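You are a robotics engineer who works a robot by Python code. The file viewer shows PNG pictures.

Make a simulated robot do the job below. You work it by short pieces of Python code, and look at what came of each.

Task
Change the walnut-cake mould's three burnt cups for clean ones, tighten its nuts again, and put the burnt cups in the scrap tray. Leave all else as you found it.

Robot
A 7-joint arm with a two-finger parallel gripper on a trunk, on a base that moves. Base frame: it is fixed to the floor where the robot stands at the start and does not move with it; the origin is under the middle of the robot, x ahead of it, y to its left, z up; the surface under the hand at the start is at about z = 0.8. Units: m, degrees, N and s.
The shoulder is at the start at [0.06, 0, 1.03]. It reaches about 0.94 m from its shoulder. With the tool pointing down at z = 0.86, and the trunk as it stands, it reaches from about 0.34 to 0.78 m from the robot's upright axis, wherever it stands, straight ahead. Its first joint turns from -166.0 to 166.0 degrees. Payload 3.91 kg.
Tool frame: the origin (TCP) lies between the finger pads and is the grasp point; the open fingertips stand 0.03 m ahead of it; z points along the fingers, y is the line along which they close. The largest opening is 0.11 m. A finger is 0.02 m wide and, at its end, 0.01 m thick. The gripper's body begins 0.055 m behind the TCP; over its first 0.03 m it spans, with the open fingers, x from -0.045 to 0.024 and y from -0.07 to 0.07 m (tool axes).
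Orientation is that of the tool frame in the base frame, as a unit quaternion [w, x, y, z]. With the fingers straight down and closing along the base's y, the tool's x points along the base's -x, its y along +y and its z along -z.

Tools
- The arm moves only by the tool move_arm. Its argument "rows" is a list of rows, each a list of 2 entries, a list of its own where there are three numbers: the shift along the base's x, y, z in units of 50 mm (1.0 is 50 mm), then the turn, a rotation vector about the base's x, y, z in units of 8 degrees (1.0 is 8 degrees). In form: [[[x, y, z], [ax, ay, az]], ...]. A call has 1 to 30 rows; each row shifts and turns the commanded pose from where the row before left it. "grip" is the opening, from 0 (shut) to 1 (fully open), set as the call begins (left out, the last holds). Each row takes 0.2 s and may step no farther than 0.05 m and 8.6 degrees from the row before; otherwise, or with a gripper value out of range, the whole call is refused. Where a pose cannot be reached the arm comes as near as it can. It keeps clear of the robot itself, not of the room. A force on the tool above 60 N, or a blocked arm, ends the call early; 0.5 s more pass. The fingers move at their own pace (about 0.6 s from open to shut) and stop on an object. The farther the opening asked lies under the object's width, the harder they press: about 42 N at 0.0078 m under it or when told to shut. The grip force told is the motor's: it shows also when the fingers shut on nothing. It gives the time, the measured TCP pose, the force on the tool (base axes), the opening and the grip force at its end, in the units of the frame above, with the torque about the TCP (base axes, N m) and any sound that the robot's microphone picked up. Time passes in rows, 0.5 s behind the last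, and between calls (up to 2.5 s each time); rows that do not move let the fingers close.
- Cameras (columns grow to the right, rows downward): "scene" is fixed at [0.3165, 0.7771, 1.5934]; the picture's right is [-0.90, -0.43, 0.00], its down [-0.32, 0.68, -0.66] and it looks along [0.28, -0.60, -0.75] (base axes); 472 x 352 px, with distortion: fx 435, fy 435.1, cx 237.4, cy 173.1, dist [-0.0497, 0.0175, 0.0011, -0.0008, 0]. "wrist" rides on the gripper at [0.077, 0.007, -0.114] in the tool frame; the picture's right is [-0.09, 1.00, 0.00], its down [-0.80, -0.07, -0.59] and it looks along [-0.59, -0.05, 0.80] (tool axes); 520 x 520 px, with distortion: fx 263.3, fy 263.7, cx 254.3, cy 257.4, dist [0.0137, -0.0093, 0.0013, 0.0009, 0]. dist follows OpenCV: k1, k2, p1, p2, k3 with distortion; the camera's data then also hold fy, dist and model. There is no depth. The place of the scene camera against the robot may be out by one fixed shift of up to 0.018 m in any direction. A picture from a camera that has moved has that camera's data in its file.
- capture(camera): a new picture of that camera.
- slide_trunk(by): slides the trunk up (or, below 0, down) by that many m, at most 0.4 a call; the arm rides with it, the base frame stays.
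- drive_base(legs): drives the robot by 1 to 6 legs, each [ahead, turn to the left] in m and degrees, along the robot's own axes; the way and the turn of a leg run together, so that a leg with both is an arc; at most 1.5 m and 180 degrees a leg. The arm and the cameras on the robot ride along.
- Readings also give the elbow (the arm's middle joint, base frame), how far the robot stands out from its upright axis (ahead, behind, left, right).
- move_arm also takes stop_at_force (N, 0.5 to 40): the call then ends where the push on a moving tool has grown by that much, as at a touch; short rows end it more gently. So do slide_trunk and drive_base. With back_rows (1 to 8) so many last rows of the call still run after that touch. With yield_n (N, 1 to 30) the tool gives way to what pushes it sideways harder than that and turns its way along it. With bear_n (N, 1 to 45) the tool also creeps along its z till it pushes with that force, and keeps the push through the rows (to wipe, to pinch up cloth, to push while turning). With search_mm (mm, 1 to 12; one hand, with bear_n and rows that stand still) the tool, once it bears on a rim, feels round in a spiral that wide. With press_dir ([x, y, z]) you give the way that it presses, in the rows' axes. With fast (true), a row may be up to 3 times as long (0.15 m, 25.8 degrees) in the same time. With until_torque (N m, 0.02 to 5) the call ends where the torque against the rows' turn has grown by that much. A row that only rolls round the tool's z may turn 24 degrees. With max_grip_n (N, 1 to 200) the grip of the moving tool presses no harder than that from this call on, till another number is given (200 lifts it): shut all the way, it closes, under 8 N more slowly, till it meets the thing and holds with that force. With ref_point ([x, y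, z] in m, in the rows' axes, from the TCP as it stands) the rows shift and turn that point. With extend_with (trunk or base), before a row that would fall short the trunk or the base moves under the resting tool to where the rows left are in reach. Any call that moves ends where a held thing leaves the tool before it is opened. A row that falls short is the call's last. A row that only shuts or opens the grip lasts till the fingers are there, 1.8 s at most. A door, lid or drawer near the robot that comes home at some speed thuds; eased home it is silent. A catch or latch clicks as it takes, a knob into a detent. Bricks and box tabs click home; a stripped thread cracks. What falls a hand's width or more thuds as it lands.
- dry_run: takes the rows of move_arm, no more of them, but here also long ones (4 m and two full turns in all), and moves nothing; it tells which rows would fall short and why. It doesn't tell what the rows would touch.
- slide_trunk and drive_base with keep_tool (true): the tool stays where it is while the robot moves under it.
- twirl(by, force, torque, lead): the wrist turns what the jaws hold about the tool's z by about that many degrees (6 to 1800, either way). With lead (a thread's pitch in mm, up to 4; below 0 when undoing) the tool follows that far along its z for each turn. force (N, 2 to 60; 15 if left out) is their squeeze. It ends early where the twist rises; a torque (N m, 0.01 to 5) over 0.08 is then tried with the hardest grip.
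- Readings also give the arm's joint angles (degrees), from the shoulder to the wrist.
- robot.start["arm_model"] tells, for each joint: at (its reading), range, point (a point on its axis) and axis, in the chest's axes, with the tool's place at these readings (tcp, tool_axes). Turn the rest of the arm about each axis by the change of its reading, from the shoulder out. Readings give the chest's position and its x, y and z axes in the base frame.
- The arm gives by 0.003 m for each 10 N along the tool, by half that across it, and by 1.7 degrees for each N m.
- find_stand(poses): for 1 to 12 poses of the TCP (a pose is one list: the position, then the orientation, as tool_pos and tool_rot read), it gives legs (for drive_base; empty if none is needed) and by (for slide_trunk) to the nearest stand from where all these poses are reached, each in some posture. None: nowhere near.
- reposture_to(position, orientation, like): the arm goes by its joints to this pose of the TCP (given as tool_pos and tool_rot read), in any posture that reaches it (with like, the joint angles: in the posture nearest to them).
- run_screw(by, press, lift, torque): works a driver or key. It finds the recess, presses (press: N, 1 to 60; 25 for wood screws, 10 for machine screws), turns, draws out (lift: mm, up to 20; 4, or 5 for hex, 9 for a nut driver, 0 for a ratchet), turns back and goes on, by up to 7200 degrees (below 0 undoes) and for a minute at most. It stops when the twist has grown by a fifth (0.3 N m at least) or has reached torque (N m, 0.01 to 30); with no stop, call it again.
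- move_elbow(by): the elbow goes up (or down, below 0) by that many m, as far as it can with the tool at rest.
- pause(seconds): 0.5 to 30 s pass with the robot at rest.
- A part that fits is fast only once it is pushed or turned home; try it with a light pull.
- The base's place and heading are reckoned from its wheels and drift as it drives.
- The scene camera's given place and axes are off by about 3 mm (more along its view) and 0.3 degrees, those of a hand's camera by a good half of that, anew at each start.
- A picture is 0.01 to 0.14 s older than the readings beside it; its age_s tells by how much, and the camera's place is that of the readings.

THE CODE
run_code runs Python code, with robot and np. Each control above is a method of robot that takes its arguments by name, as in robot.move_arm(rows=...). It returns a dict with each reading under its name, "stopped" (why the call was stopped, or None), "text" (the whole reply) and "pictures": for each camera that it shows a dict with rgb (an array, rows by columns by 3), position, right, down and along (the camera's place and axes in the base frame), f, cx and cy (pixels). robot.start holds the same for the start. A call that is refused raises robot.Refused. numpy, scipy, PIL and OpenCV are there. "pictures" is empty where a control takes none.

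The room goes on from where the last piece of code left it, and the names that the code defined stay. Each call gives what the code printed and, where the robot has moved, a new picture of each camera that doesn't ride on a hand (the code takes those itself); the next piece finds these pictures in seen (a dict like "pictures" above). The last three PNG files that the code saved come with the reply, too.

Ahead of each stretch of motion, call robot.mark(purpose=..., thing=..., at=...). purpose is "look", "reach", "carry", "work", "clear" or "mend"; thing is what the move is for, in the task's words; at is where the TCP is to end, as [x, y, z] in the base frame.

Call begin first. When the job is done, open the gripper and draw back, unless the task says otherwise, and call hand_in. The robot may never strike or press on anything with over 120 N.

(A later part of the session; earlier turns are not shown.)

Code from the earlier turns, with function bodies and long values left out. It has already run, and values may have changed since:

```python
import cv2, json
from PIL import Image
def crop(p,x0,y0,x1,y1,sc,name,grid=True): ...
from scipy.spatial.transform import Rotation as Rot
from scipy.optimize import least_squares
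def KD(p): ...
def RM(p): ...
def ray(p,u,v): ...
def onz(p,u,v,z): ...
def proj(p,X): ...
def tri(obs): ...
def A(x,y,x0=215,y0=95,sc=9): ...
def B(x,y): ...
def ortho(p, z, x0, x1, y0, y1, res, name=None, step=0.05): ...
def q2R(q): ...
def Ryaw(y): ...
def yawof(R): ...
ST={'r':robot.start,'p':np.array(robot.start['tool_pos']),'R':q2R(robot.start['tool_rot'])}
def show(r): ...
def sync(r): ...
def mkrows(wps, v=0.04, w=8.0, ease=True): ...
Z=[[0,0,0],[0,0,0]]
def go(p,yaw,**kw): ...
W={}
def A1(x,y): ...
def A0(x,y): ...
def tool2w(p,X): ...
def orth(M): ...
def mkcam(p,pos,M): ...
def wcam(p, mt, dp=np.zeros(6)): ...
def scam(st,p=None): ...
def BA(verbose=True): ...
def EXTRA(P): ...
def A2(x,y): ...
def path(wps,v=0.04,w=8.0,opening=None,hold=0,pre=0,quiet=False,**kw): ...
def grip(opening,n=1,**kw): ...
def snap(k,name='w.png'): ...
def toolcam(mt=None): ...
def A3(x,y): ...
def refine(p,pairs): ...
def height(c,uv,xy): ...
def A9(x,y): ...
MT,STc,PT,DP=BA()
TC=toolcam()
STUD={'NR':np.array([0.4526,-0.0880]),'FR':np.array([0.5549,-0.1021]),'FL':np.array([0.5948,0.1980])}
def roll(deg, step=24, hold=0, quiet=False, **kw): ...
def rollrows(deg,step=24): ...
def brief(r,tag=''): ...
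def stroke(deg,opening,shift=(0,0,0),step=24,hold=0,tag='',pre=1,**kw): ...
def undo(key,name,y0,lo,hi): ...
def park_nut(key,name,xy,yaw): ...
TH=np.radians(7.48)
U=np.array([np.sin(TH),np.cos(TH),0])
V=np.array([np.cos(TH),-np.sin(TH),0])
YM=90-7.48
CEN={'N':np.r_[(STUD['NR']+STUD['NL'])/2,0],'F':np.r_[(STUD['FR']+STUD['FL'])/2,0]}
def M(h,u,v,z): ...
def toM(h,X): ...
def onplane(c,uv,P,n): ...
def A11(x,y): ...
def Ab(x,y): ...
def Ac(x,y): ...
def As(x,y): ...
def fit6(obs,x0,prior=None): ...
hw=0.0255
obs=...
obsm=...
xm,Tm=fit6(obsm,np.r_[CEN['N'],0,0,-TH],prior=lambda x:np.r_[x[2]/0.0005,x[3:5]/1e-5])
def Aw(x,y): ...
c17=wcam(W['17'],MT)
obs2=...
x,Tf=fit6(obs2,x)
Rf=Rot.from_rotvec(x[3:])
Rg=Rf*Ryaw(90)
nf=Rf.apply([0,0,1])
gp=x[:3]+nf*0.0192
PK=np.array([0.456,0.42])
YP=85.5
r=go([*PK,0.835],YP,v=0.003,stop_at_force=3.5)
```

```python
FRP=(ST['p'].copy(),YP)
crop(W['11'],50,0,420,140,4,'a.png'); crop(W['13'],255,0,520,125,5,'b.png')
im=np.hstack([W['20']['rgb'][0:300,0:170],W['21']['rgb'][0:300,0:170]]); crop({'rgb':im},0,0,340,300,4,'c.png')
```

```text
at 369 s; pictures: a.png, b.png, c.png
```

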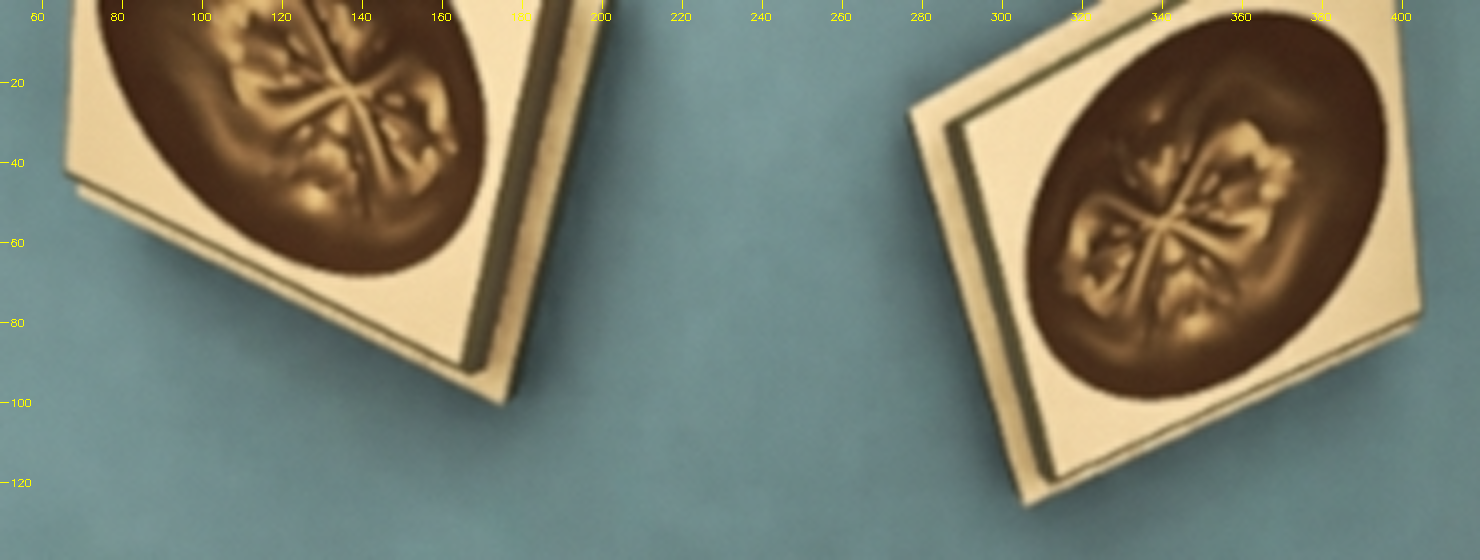

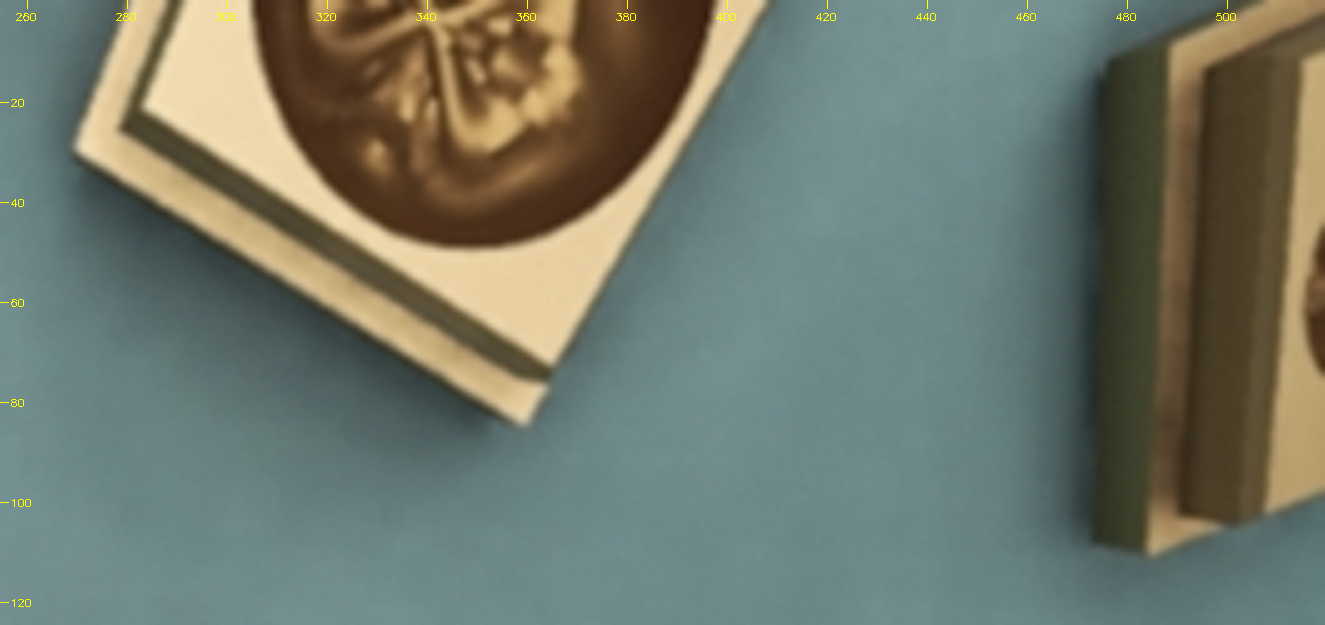

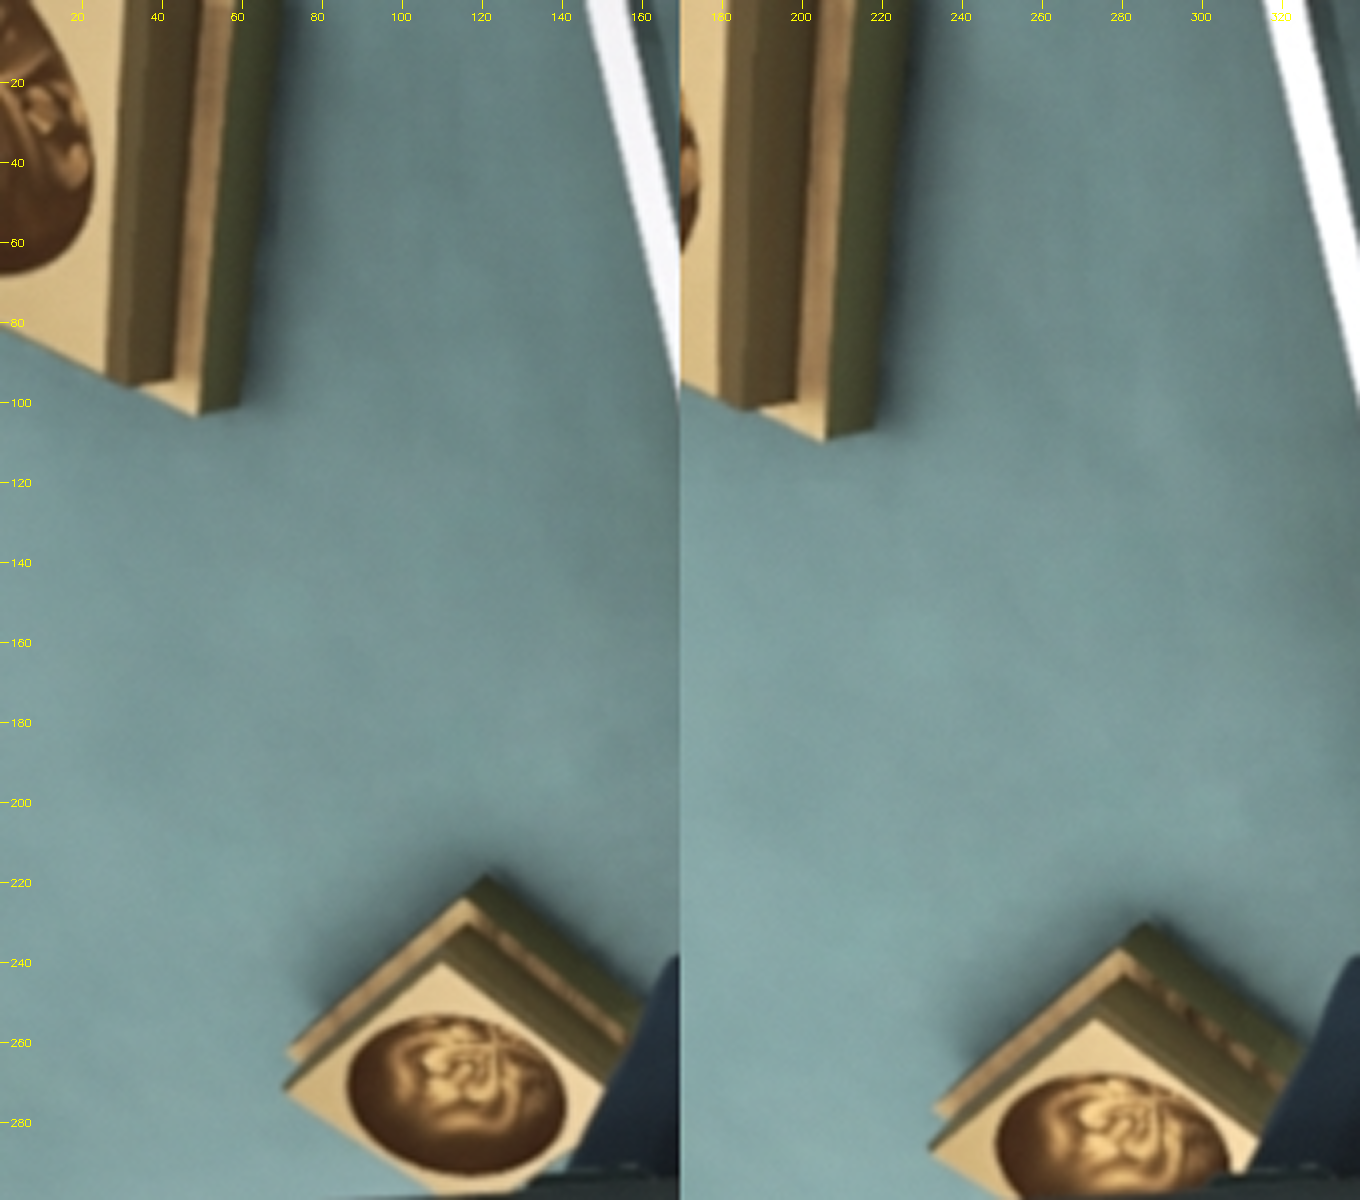

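```python
ZT=0.7995
c11,c13,c20,c21=[wcam(W[k],MT) for k in('11','13','20','21')]; SC0=scam(STc)
a_=lambda x,y:A(x,y,50,0,4); b_=lambda x,y:A(x,y,255,0,5); c_=lambda x,y:A(x,y,0,0,4); d_=lambda x,y:A(x-680,y,0,0,4); e_=lambda x,y:A(x,y,165,175,8)
CO=[('A',c11,'t',a_(963,127)),('A',c11,'t',a_(1058,481)),('A',c11,'t',a_(1422,311)),('A',c11,'f',a_(908,109)),('A',c11,'f',a_(1025,508)),
('A',c13,'f',b_(1147,557)),('A',c13,'b',b_(1093,542)),('A',c13,'f',b_(1171,45)),('A',c13,'b',b_(1108,61)),('A',c13,'t',b_(1266,512)),('A',c13,'t',b_(1302,59)),
('B',c11,'t',a_(64,170)),('B',c11,'t',a_(460,368)),('B',c11,'f',a_(505,406)),('B',c13,'t',b_(141,107)),('B',c13,'t',b_(554,369)),('B',c13,'f',b_(72,149)),('B',c13,'f',b_(527,428)),
('B',c20,'f',c_(198,417)),('B',c20,'b',c_(240,405)),('B',c20,'t',c_(106,374)),('B',c21,'f',d_(825,442)),('B',c21,'b',d_(875,428)),('B',c21,'t',d_(718,399)),
('C',c20,'t',c_(441,961)),('C',c20,'t',c_(284,1090)),('C',c20,'f',c_(464,897)),('C',c20,'b',c_(487,875)),('C',c20,'f',c_(286,1053)),('C',c21,'t',d_(1094,1018)),('C',c21,'t',d_(929,1151)),('C',c21,'f',d_(1121,948)),('C',c21,'f',d_(932,1110)),
('C',SC0,'t',e_(112,929)),('C',SC0,'t',e_(315,921)),('C',SC0,'t',e_(313,762)),('C',SC0,'t',e_(119,766)),('B',SC0,'t',e_(476,503)),('B',SC0,'t',e_(616,438)),('B',SC0,'t',e_(530,305)),('B',SC0,'t',e_(394,358)),('A',SC0,'t',e_(133,213)),('A',SC0,'t',e_(293,243)),('A',SC0,'t',e_(338,127)),('A',SC0,'t',e_(178,101))]
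def cuppt(pose,dims,kind,sx,sy):
    a,b,H,A_,B_,h=dims; l={'t':(a,b,H),'f':(A_,B_,h),'b':(A_,B_,0)}[kind]
    cth,sth=np.cos(pose[2]),np.sin(pose[2]); X,Y=sx*l[0],sy*l[1]
    return np.array([pose[0]+cth*X-sth*Y,pose[1]+sth*X+cth*Y,ZT+l[2]])
xx=np.r_[0.66,0.268,np.radians(11),0.56,0.30,np.radians(-37),0.565,0.452,np.radians(28),0.0238,0.0203,0.02,0.028,0.0245,0.008]
for it in range(2):
    asg=[]
    for n,cam,kind,uv in CO:
        i='ABC'.index(n); asg.append(min([(np.linalg.norm(proj(cam,cuppt(xx[3*i:3*i+3],xx[9:],kind,sx,sy))[0]-uv),sx,sy) for sx in(-1,1) for sy in(-1,1)])[1:])
    def res(x): return np.concatenate([proj(cam,cuppt(x[3*'ABC'.index(n):][:3],x[9:],kind,*s_))[0]-uv for (n,cam,kind,uv),s_ in zip(CO,asg)])
    o=least_squares(res,xx,x_scale=0.001,loss='soft_l1'); xx=o.x
print(np.sqrt(np.mean(o.fun**2)),xx[9:]); CUP={n:np.r_[xx[3*i:3*i+2],np.degrees(xx[3*i+2])] for i,n in enumerate('ABC')}; DIM=xx[9:]; print(CUP)
c18,c19=wcam(W['18'],MT),wcam(W['19'],MT); D=0.1035; zf=0.8293
obsm2=obsm+[(c17,(D+0.0297,-0.1178,zf),Aw(57,194)),(c17,(D-0.0297,-0.1178,zf),Aw(278,78)),(c17,(D+hw,-0.1035,zf),Aw(122,256)),(c17,(D-hw,-0.1035,zf),Aw(305,170)),(c17,(D+hw,-0.0588,zf),Aw(251,433)),(c17,(D-hw,-0.0588,zf),Aw(412,371)),(c17,(-0.0448,-0.0538,0.8187),Aw(902,197)),(c17,(-0.0448,0.0538,0.8187),Aw(926,571)),
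(c19,(D+0.0297,-0.1178,zf),Aw(44,201)),(c19,(D-0.0297,-0.1178,zf),Aw(261,84)),(c19,(D+hw,-0.1035,zf),Aw(109,263)),(c19,(D-hw,-0.1035,zf),Aw(291,175)),(c19,(D+hw,-0.0588,zf),Aw(240,439)),(c19,(D-hw,-0.0588,zf),Aw(403,377)),(c19,(-0.0448,-0.0538,0.8187),Aw(894,198)),(c19,(-0.0448,0.0538,0.8187),Aw(925,576))]
xm,Tm=fit6(obsm2,xm,prior=lambda x:np.r_[x[2]/0.0005,x[3:5]/1e-5]); print(xm[:3],np.degrees(xm[3:]))
def setmould(xy,th):
    global TH,U,V,YM
    TH=-th; U=np.array([np.sin(TH),np.cos(TH),0]); V=np.array([np.cos(TH),-np.sin(TH),0]); YM=90-np.degrees(TH)
    CEN['N']=np.r_[xy,0]; CEN['F']=CEN['N']+D*V
    for h in 'NF':
        STUD[h+'R']=M(h,-0.1518,0,0)[:2]; STUD[h+'L']=M(h,0.1518,0,0)[:2]
setmould(xm[:2],xm[5]); print(STUD,YM)
```

```text
0.7062564499316519 [0.024  0.0206 0.0195 0.0286 0.0247 0.0087]
{'A': array([ 0.6599,  0.2674, 10.7561]), 'B': array([  0.5581,   0.3052, -37.1923]), 'C': array([ 0.5631,  0.4512, 27.7098])}
res px [[0.3, -0.2], [-0.1, 0.1], [-0.4, 1.0], [-0.2, 0.9], [-0.3, 1.4], [-0.5, 1.6], [1.3, 2.7], [1.4, -0.8], [0.9, -0.0], [2.6, 0.7], [1.3, -0.0], [0.9, 0.1], [1.5, -0.4], [1.4, 0.9], [-0.4, -0.0], [-1.4, -0.1], [-0.4, -0.1], [-1.2, -0.6], [0.1, -0.5], [0.2, 0.1], [-0.9, 2.2], [0.0, 0.5], [-0.9, 0.3], [-0.9, -0.7], [-0.6, 0.1], [-1.4, -0.7], [0.3, 0.2], [-0.4, -0.0], [-0.4, 1.4], [0.4, 0.3]]
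[ 0.4718  0.0476 -0.001 ] [ 0.     -0.     -4.0026]
{'NR': array([ 0.4612, -0.1039]), 'FR': array([ 0.5644, -0.1111]), 'FL': array([0.5856, 0.1918]), 'NL': array([0.4823, 0.199 ])} 85.99738132180366
at 369 s; pictures: none, as the robot has not moved
```

```python
# old mould frame for pictures 0..14
CEN0=np.array([0.47225,0.06255,0]); TH0=np.radians(7.48); U0=np.array([np.sin(TH0),np.cos(TH0),0]); V0=np.array([np.cos(TH0),-np.sin(TH0),0])
def remap(c):
    # camera of an old picture moved so that it sees the mould where it is now
    Rz=Rot.from_euler('z',TH0-TH); return mkcam(c,CEN['N']+Rz.apply(c['position']-CEN0),Rz.apply(RM(c)))
c9=remap(wcam(W['9'],MT,DP['9'])); c0=remap(wcam(W['0'],MT,DP['0'])); c15=wcam(W['16'],MT)
print('pin tip',toM('N',tri([(c9,*A9(510,130)),(c0,*A0(783,686))])[0]))
print('red end',toM('N',tri([(c9,*A9(700,725)),(c0,*A0(452,676)),(c17,*Aw(396,88))])[0]))
def draw(c,segs,box,sc,name):
    x0,y0,x1,y1=box; im=np.ascontiguousarray(cv2.resize(c['rgb'][y0:y1,x0:x1],None,fx=sc,fy=sc,interpolation=cv2.INTER_CUBIC))
    for P,col in segs:
        P=np.array(P); Q=np.concatenate([np.linspace(P[i],P[i+1],8) for i in range(len(P)-1)])
        uv=((proj(c,Q)+.5-[x0,y0])*sc*16).astype(np.int32); cv2.polylines(im,[uv],False,col,1,cv2.LINE_AA,4)
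    Image.fromarray(im).save(name); return im
crop(W['16'],60,0,200,110,8,'a.png'); crop(W['19'],120,20,260,140,8,'b.png'); crop(W['1'],180,240,250,300,12,'c.png')
```

```text
pin tip [-0.0568  0.0517  0.8307]
red end [-0.108   0.0515  0.8301]
at 369 s; pictures: a.png, b.png, c.png
```

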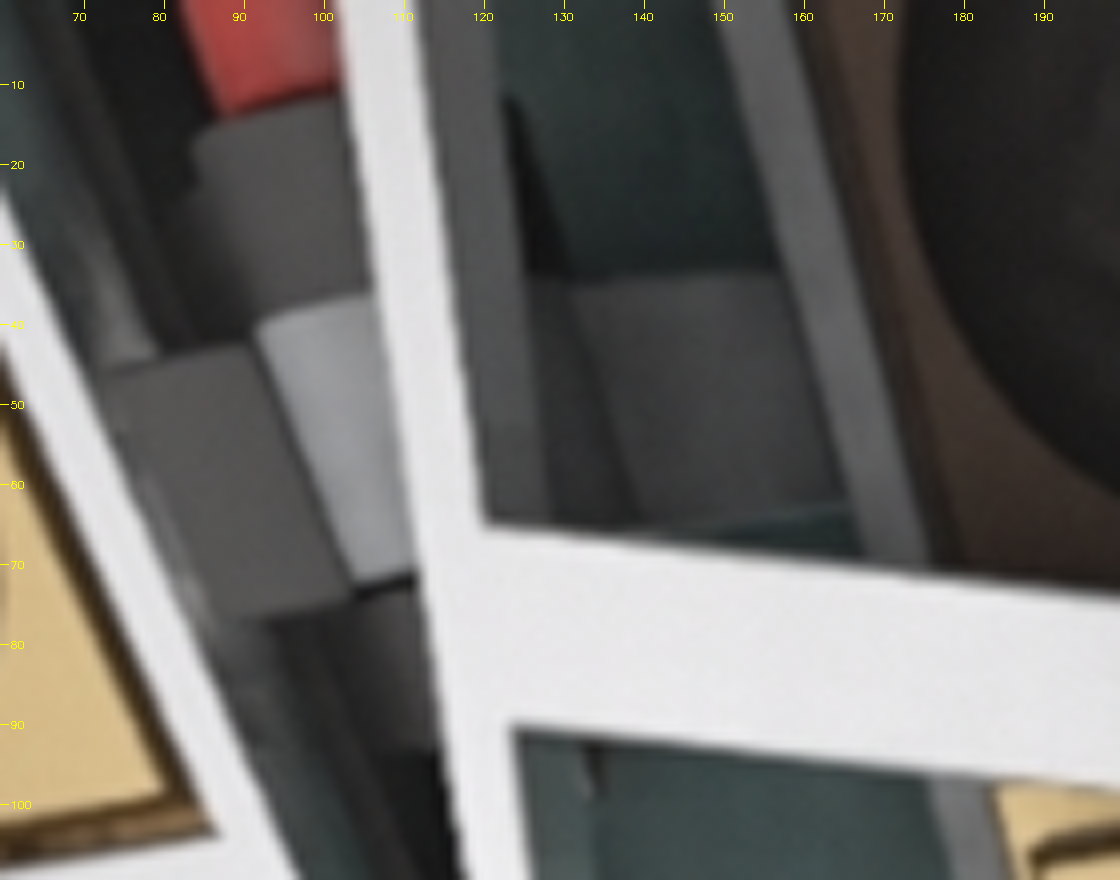

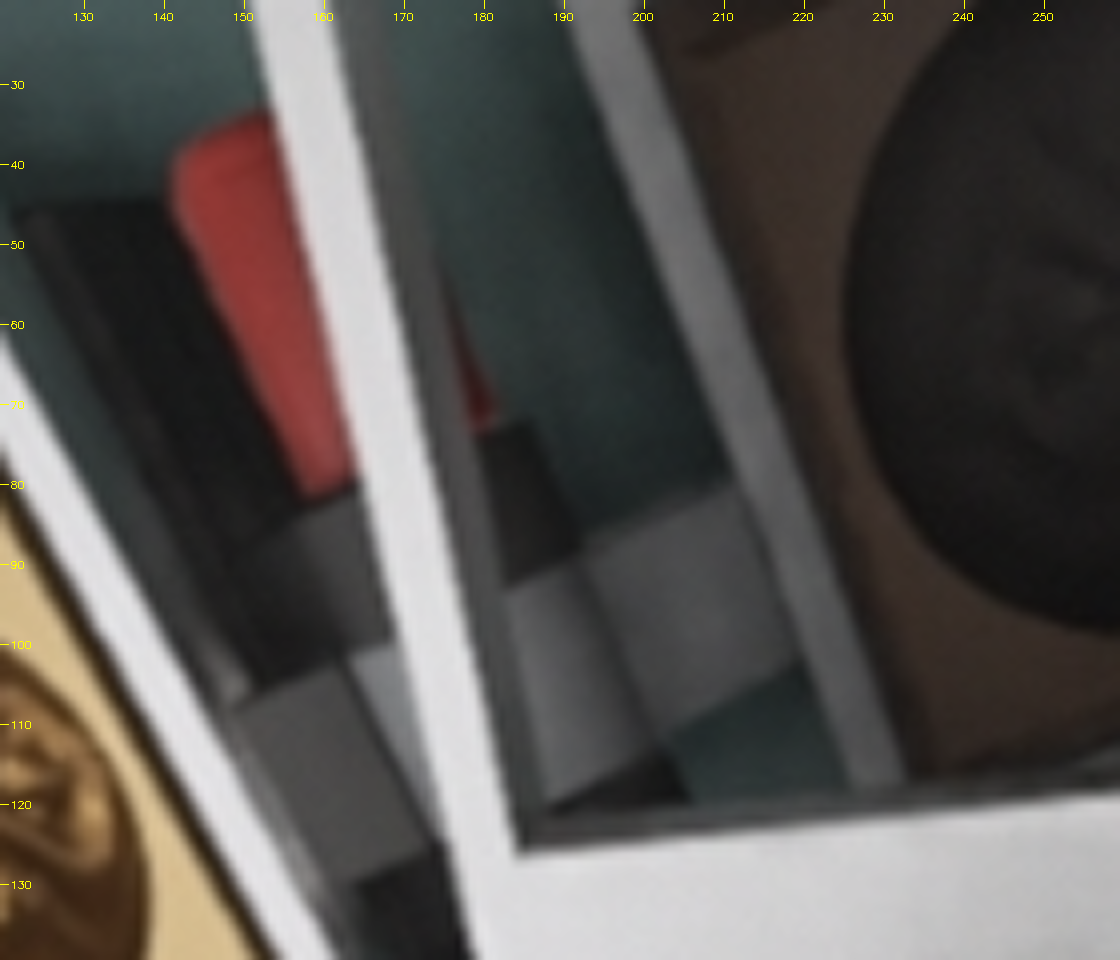

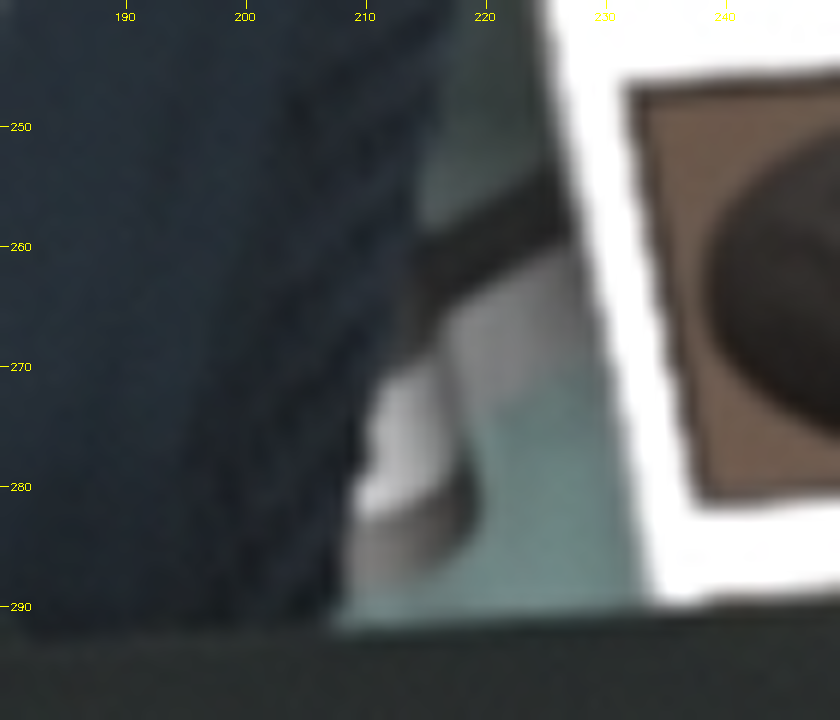

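```python
f19=lambda x,y:A(x,y,120,20,8); f16=lambda x,y:A(x,y,60,0,8); c16=wcam(W['16'],MT)
for n,o in {'plate out -u':[(c9,*A9(798,436)),(c19,*f19(230,712)),(c16,*f16(102,375))],'plate out +u':[(c9,*A9(757,278)),(c19,*f19(340,885)),(c16,*f16(220,618))],
 'plate in -u':[(c9,*A9(706,447)),(c19,*f19(337,665)),(c16,*f16(250,342))],'plate in +u':[(c9,*A9(667,290)),(c19,*f19(428,842)),(c16,*f16(352,597))],
 'arm top -u':[(c19,*f19(582,550)),(c16,*f16(568,287)),(remap(wcam(W['1'],MT,DP['1'])),*A(440,305,180,240,12))],
 'arm low -u':[(c19,*f19(735,485)),(c16,*f16(780,272))]}.items():
    X,e=tri(o); print(n,toM('N',X),e)
```

```text
plate out -u [-0.0816  0.0705  0.8322] [0.0001, 0.0004, 0.0004]
plate out +u [-0.0692  0.0699  0.8313] [0.0002, 0.0007, 0.0007]
plate in -u [-0.0816  0.0614  0.8323] [0.0001, 0.0002, 0.0002]
plate in +u [-0.0694  0.0616  0.8315] [0.0002, 0.0003, 0.0003]
arm top -u [-0.0818  0.0435  0.8276] [0.0004, 0.0005, 0.0001]
arm low -u [-0.0813  0.0327  0.8219] [0.0003, 0.0003]
at 369 s; pictures: none, as the robot has not moved
```

```python
robot.mark(purpose='clear',thing='near retaining frame',at=[*FRP[0][:2],0.88])
r=grip(0.070)
r=go([*FRP[0][:2],0.875],YP,v=0.03,quiet=True)
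OFF=0.0135
robot.mark(purpose='reach',thing='burnt cup in the near half',at=list(M('N',-0.081-OFF,0,0.8508)))
path([([0.457,0.38,0.895],YP),(M('N',-0.06,0,0.895),YM),(M('N',-0.081-OFF,0,0.872),YM)],v=0.048,opening=0.057)
p=snap('22')
```

```text
t 369.6 pos [0.458, 0.42, 0.8405] yaw 85.7 z-axis [ 0.0029  0.0027 -1.    ] F [-0.7, -1.3, -1.2] M [0.01, -0.02, 0.02] open 0.0694 gf 0.1 stop None
    mean force: [-0.02, 0.17, -0.84]
    joint angles: [-24.6, 51.7, 33.9, 88.3, -34.6, 50.5, -15.0]
    joints allow a turn about the tool's z of: [250.0, -170.0]
t 373.3 pos [0.4645, -0.0464, 0.8737] yaw 85.8 z-axis [ 0.0017  0.007  -1.    ] F [0.1, 0.3, 0.1] M [-0.01, -0.02, -0.02] open 0.0568 gf 0.0 stop None
    joint angles: [37.2, 30.0, 36.4, 124.1, -30.6, 34.8, -64.6]
    joints allow a turn about the tool's z of: [320.0, -140.0]
at 373 s; pictures: scene, w.png
```

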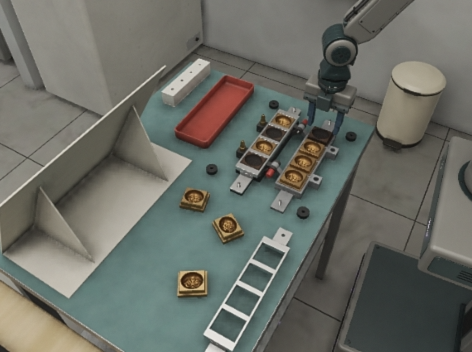

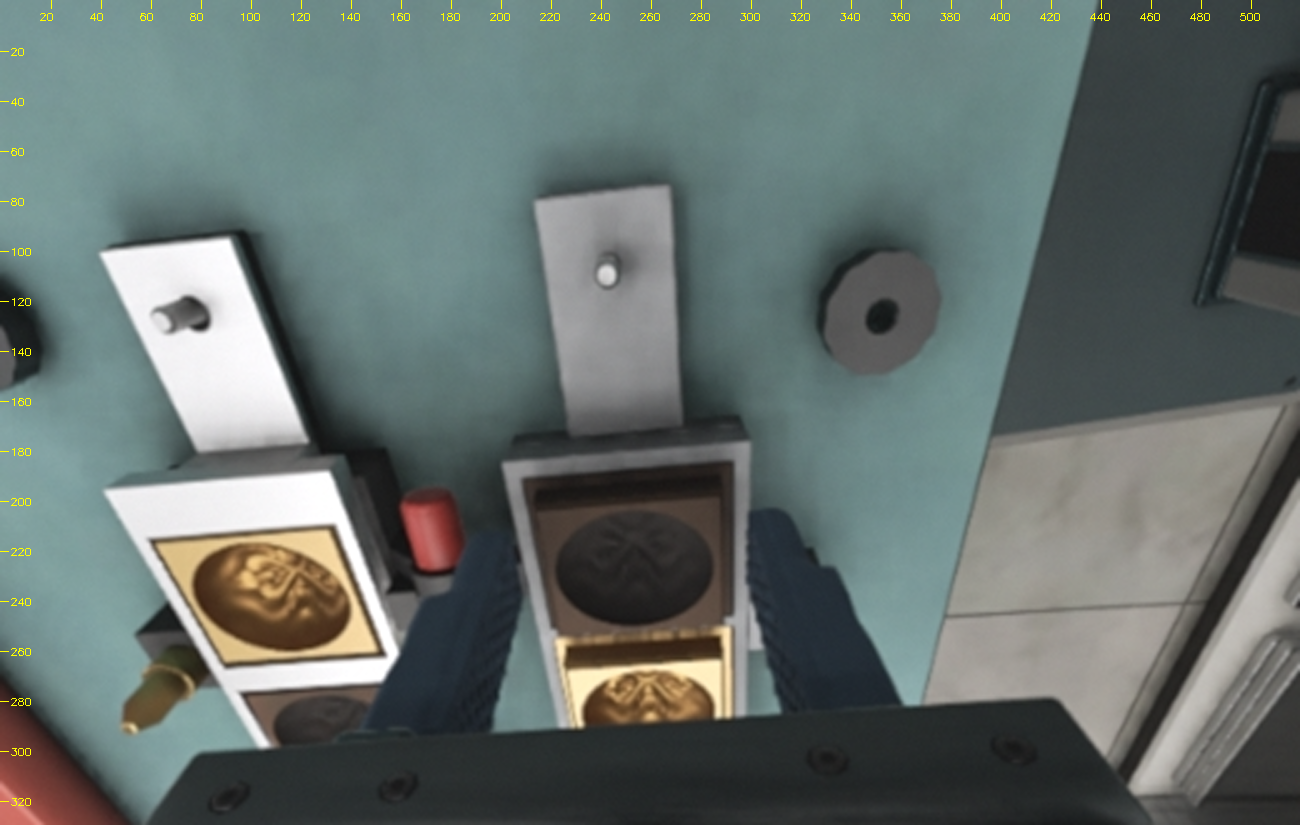

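```python
from scipy.ndimage import map_coordinates, gaussian_filter
def rect(u0,u1,v0,v1,z): 
    P=[(v0,u0,z),(v1,u0,z),(v1,u1,z),(v0,u1,z),(v0,u0,z)]; return [(np.array(P[i]),np.array(P[i+1])) for i in range(4)]
UC=[-0.081,-0.027,0.027,0.081]
def frame_edges(v,z):
    E=rect(-0.1178,0.1178,v-0.0297,v+0.0297,z)
    for u in UC: E+=rect(u-0.0222,u+0.0222,v-hw,v+hw,z)
    return E
def T3(x,P): 
    c_,s_=np.cos(x[2]),np.sin(x[2]); P=np.atleast_2d(P); return np.c_[x[0]+c_*P[:,0]-s_*P[:,1],x[1]+s_*P[:,0]+c_*P[:,1],P[:,2]+(x[3] if len(x)>3 else 0)]
def handmask(p):
    m=np.ones((520,520),'u1'); cv2.fillPoly(m,[np.array([[0,330],[75,299],[424,277],[520,330],[520,520],[0,520]])],0)
    for sy in(-1,1):
        o=p['open']/2
        P=[(dx,sy*(o+t),z) for dx in(-0.012,0.012) for t,z in((-0.001,0.031),(0.011,0.031),(-0.001,-0.06),(0.02,-0.06),(0.018,0.012))]
        cv2.fillConvexPoly(m,cv2.convexHull(proj(TC,P).astype(np.int32)),0)
    return m
def edgefit(c,E,x0,T=T3,mask=None,rng=(4,2.5,1.5),prior=None,ds=0.002,thr=6):
    img=gaussian_filter(c['rgb'].astype(float),(0.6,0.6,0)); x=np.array(x0,float)
    P=[];Dd=[]
    for a,b in E:
        L=np.linalg.norm(b-a); n=max(2,int(L/ds))
        for t in np.linspace(0.1,0.9,n): P.append(a+t*(b-a)); Dd.append((b-a)/L)
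    P=np.array(P);Dd=np.array(Dd); H,Wd=img.shape[:2]
    for R_ in rng:
        uv=proj(c,T(x,P)); t=proj(c,T(x,P+Dd*1e-4))-uv; t/=np.linalg.norm(t,axis=1)[:,None]; n=np.c_[-t[:,1],t[:,0]]
        ok=(uv[:,0]>5)&(uv[:,0]<Wd-6)&(uv[:,1]>5)&(uv[:,1]<H-6)&((T(x,P)-c['position'])@c['along']>0.02)
        if mask is not None: ok[ok]&=mask[uv[ok,1].astype(int),uv[ok,0].astype(int)]>0
        s_=np.arange(-R_,R_+.01,0.125); Q=uv[ok,None,:]+s_[None,:,None]*n[ok,None,:]
        def smp(Q): return np.stack([map_coordinates(img[...,k],[Q[...,1],Q[...,0]],order=3,mode='nearest') for k in range(3)],-1)
        g=np.linalg.norm(smp(Q+0.5*n[ok,None,:])-smp(Q-0.5*n[ok,None,:]),axis=-1)
        j=g.argmax(1); good=(g.max(1)>thr)&(j>0)&(j<len(s_)-1)
        tg=Q[np.arange(len(j)),j][good]; Pn=P[ok][good]; nn=n[ok][good]
        def res(x):
            r=((proj(c,T(x,Pn))-tg)*nn).sum(1); return r if prior is None else np.r_[r,prior(x)]
        o=least_squares(res,x,x_scale=0.001,loss='soft_l1',f_scale=0.4); x=o.x
    print('edges',len(Pn),'of',ok.sum(),'med|r| %.2f'%np.median(np.abs(o.fun[:len(Pn)])),x)
    return x
def overlay(c,sets,box,sc,name):
    return draw(c,[(T(x,np.array([a,b])),col) for E,x,T,col in sets for a,b in E],box,sc,name)
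def mx(): return np.r_[CEN['N'][:2],-TH]
c=wcam(W['22'],MT); mk=handmask(W['22'])
EF=frame_edges(D,0.8293)
EN=rect(-0.1115,0.1115,-0.0337,0.0337,0.8195)+rect(-0.1675,-0.1115,-0.016,0.016,0.8055)[:2]+rect(-0.1675,-0.1115,-0.016,0.016,0.8055)[3:]
def cup_edges(u,v,z0,fl=True): return rect(u-0.0205,u+0.0205,v-0.024,v+0.024,z0+0.0195)+(rect(u-0.0247,u+0.0247,v-0.0286,v+0.0286,z0+0.009) if fl else [])
xf=edgefit(c,EF,mx(),mask=mk); print(mx())
overlay(c,[(EF+EN+cup_edges(-0.081,0,0.81)+cup_edges(-0.027,0,0.81),xf,T3,(255,0,0))],(130,60,330,300),5,'a.png')
im=dict(c); im['rgb']=np.clip((c['rgb']/255.)**0.55*255,0,255).astype('u1'); crop(im,190,155,310,275,10,'b.png')
```

```text
edges 202 of 202 med|r| 0.13 [ 0.4721  0.0477 -0.075 ]
[ 0.4718  0.0476 -0.0699]
at 373 s; pictures: a.png, b.png
```

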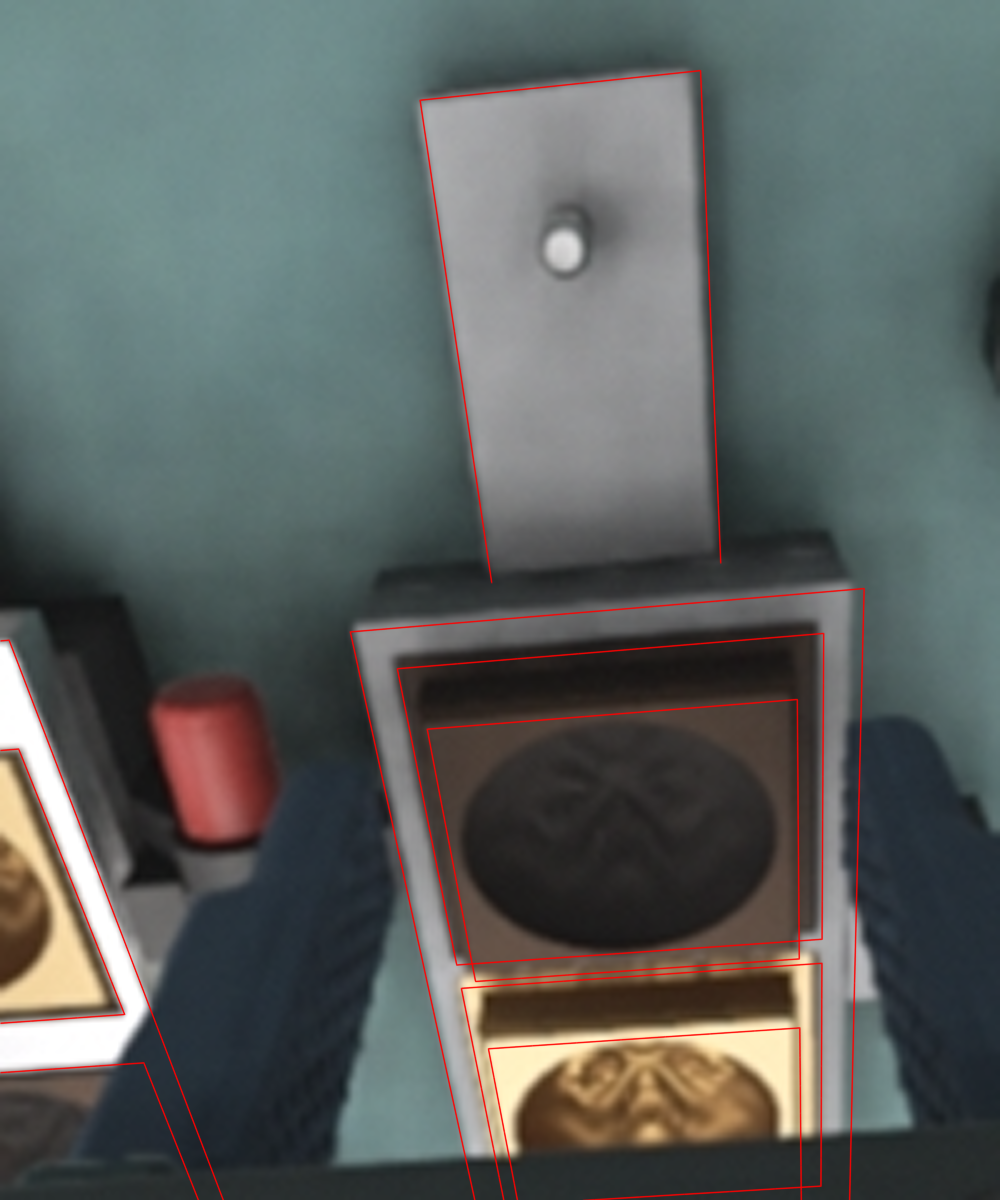

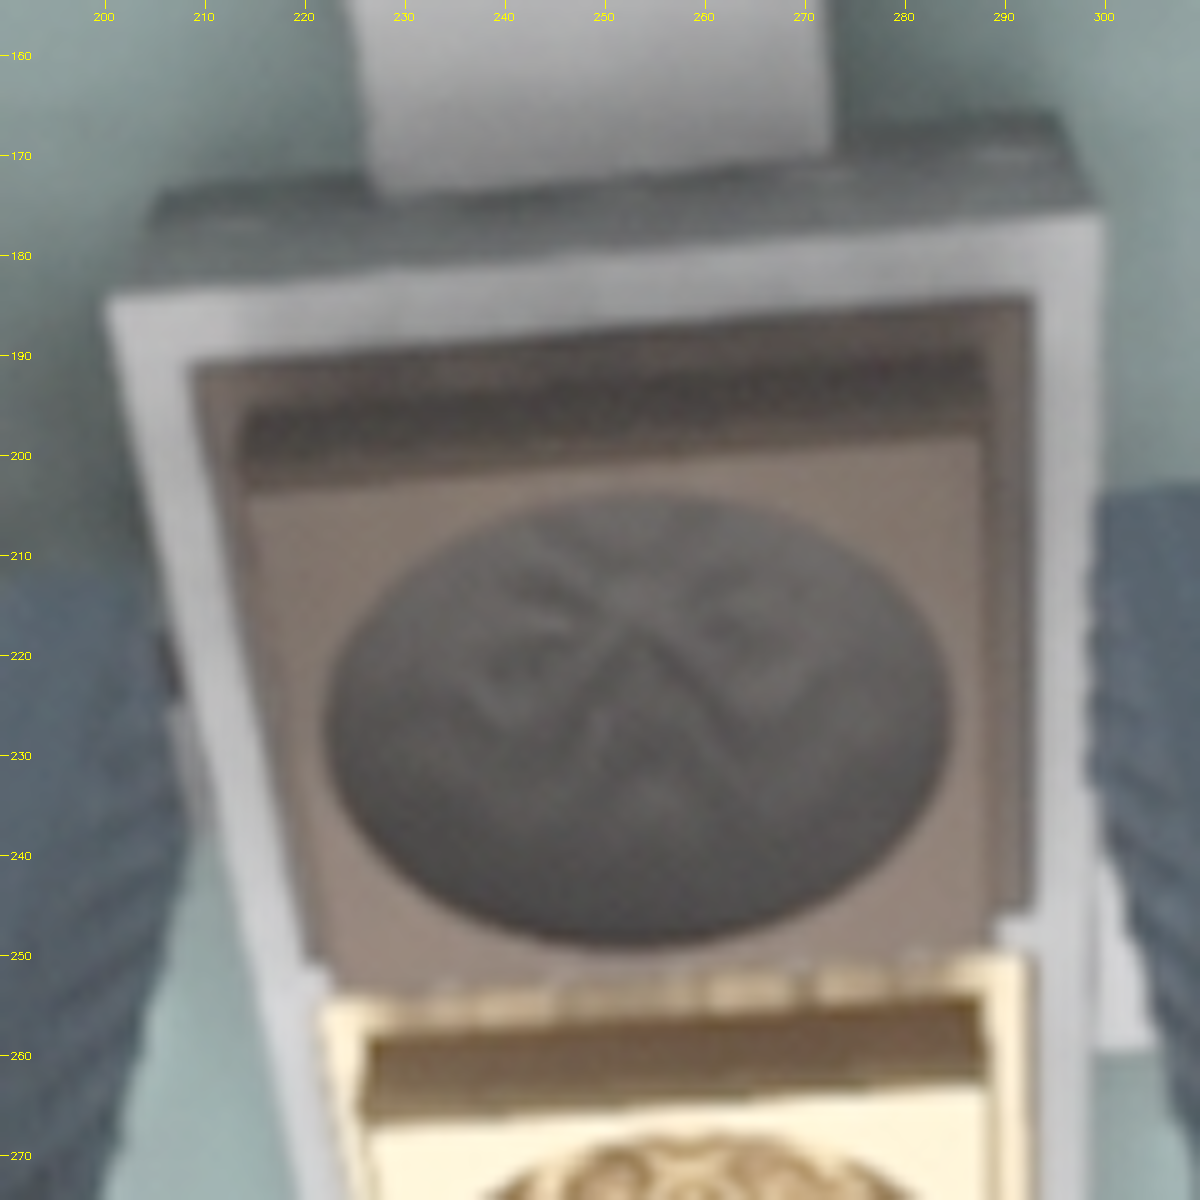

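```python
EN=rect(-0.1115,0.1115,-0.0332,0.0332,0.818)+[e for i,e in enumerate(rect(-0.1675,-0.1125,-0.016,0.016,0.8055)) if i!=2]
xn=edgefit(c,EN+cup_edges(-0.081,0,0.81,False)+cup_edges(-0.027,0,0.81,False),xf,mask=mk)
tgt=T3(xn,[0,-0.081-OFF,0.8512])[0]; print(tgt,c['tp'],ST['p'],yawof(c['tR']))
ST['p']=0.5*(ST['p']+c['tp'])
YN=90+np.degrees(xn[2])
r=go(tgt,YN,v=0.012,stop_at_force=5)
p=snap('23',None); crop(p,150,150,350,300,6,'a.png')
```

```text
edges 259 of 294 med|r| 0.51 [ 0.4726  0.0471 -0.0743]
[ 0.4656 -0.0471  0.8512] [ 0.4653 -0.0463  0.8739] [ 0.4649 -0.0466  0.8727] 85.8111617276868
t 374.6 pos [0.4659, -0.0473, 0.8531] yaw 85.9 z-axis [ 0.003   0.0056 -1.    ] F [0.8, -0.1, 1.3] M [0.01, 0.01, 0.01] open 0.0568 gf 0.0 stop None
    joint angles: [35.0, 32.6, 33.6, 124.2, -33.3, 32.2, -62.5]
    joints allow a turn about the tool's z of: [320.0, -140.0]
at 375 s; pictures: scene, a.png
```

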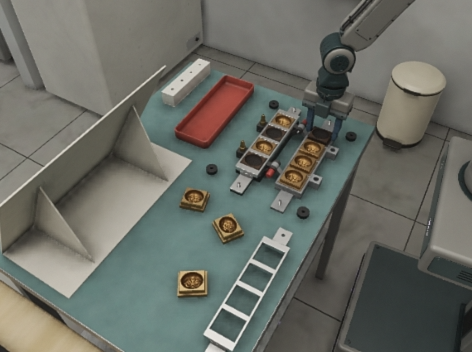

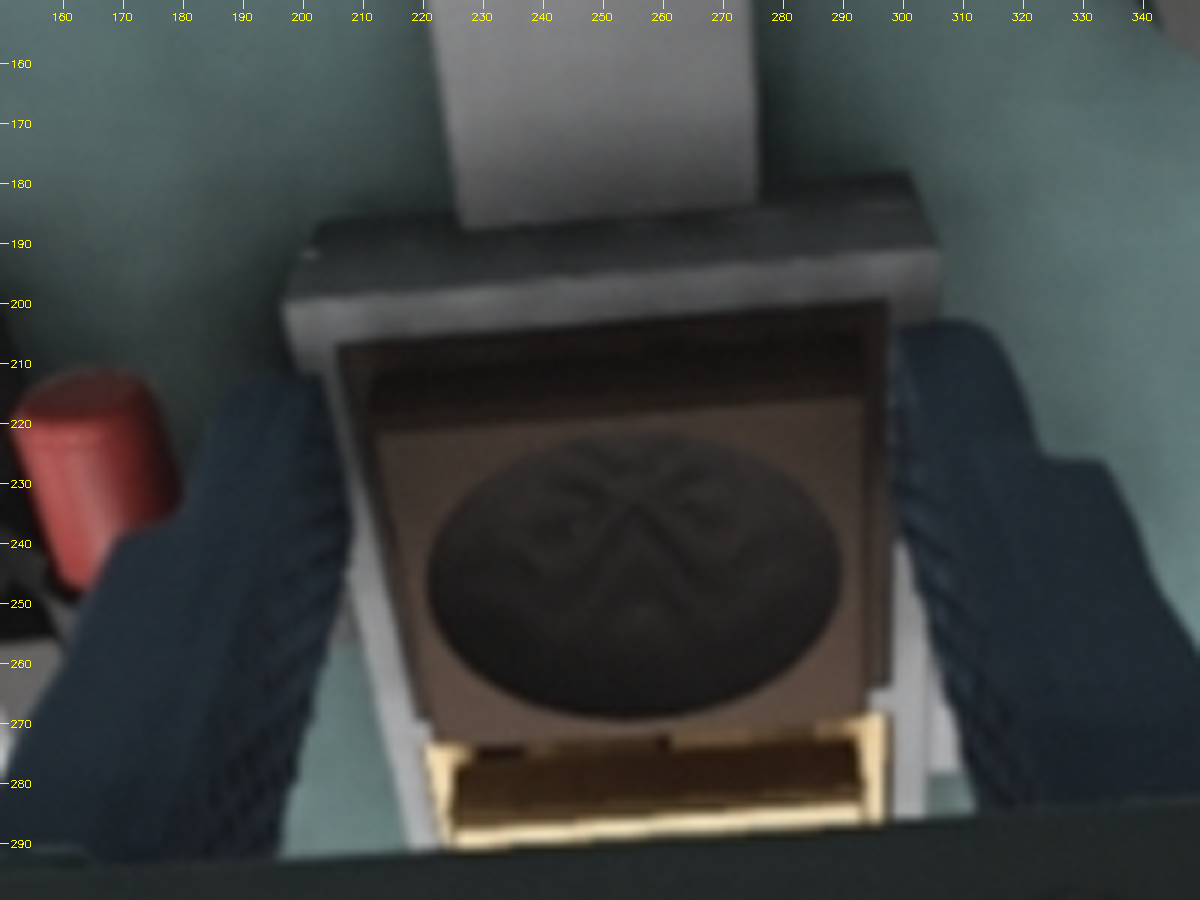

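```python
def nudge(d,dyaw=0,n=1,hold=0,tag='nudge',**kw):
    d=np.array(d,float); rows=[[list(map(float,d/n/0.05)),[0,0,float(dyaw/n/8)]]]*n+[Z]*hold
    r=robot.move_arm(rows=rows,**kw); ST['r']=r
    if r['stopped'] is None: ST['p']=ST['p']+d; ST['R']=Rot.from_euler('z',dyaw,degrees=True)*ST['R']
    else: sync(r)
    brief(r,tag); return r
nudge([0,0,-0.0015],stop_at_force=5); ST['p'][2]=ST['r']['tool_pos'][2]
r=grip(0,n=2)
p=snap('24',None); crop(p,150,150,350,300,6,'a.png')
robot.mark(purpose='carry',thing='burnt cup from the near half',at=[0.668,0.36,0.84])
r=nudge([0,0,0.014],n=4,hold=2,stop_at_force=12,tag='lift')
p=snap('25',None); crop(p,150,150,350,300,6,'b.png')
```

```text
nudge t 375.6 [0.4662, -0.0475, 0.853] yaw 85.9 F [1.0, -0.1, 0.1] M [-0.01, 0.02, 0.0] op 0.0568 gf 0.1 j [34.9, 32.6, 33.5, 124.2, -33.3, 32.1, -62.5] stopped in row 1: the force on the tool changed by as much as was asked; the commanded pose now lies on the row's line, as far along as the tool got []
t 376.3 pos [0.4655, -0.0473, 0.8531] yaw 85.9 z-axis [ 0.0017  0.007  -1.    ] F [-0.4, -1.3, -0.2] M [0.0, 0.0, -0.06] open 0.0492 gf 42.1 stop None
    mean force: [-0.42, -0.11, 0.5]
    joint angles: [34.9, 32.6, 33.5, 124.2, -33.3, 32.2, -62.5]
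    joints allow a turn about the tool's z of: [320.0, -140.0]
lift t 377.7 [0.4646, -0.0486, 0.8648] yaw 85.9 F [0.07, 0.28, -1.54] M [-0.02, 0.0, 0.04] op 0.0492 gf 41.8 j [36.5, 30.9, 35.2, 124.2, -31.5, 33.8, -64.1]  []
at 378 s; pictures: scene, a.png, b.png
```

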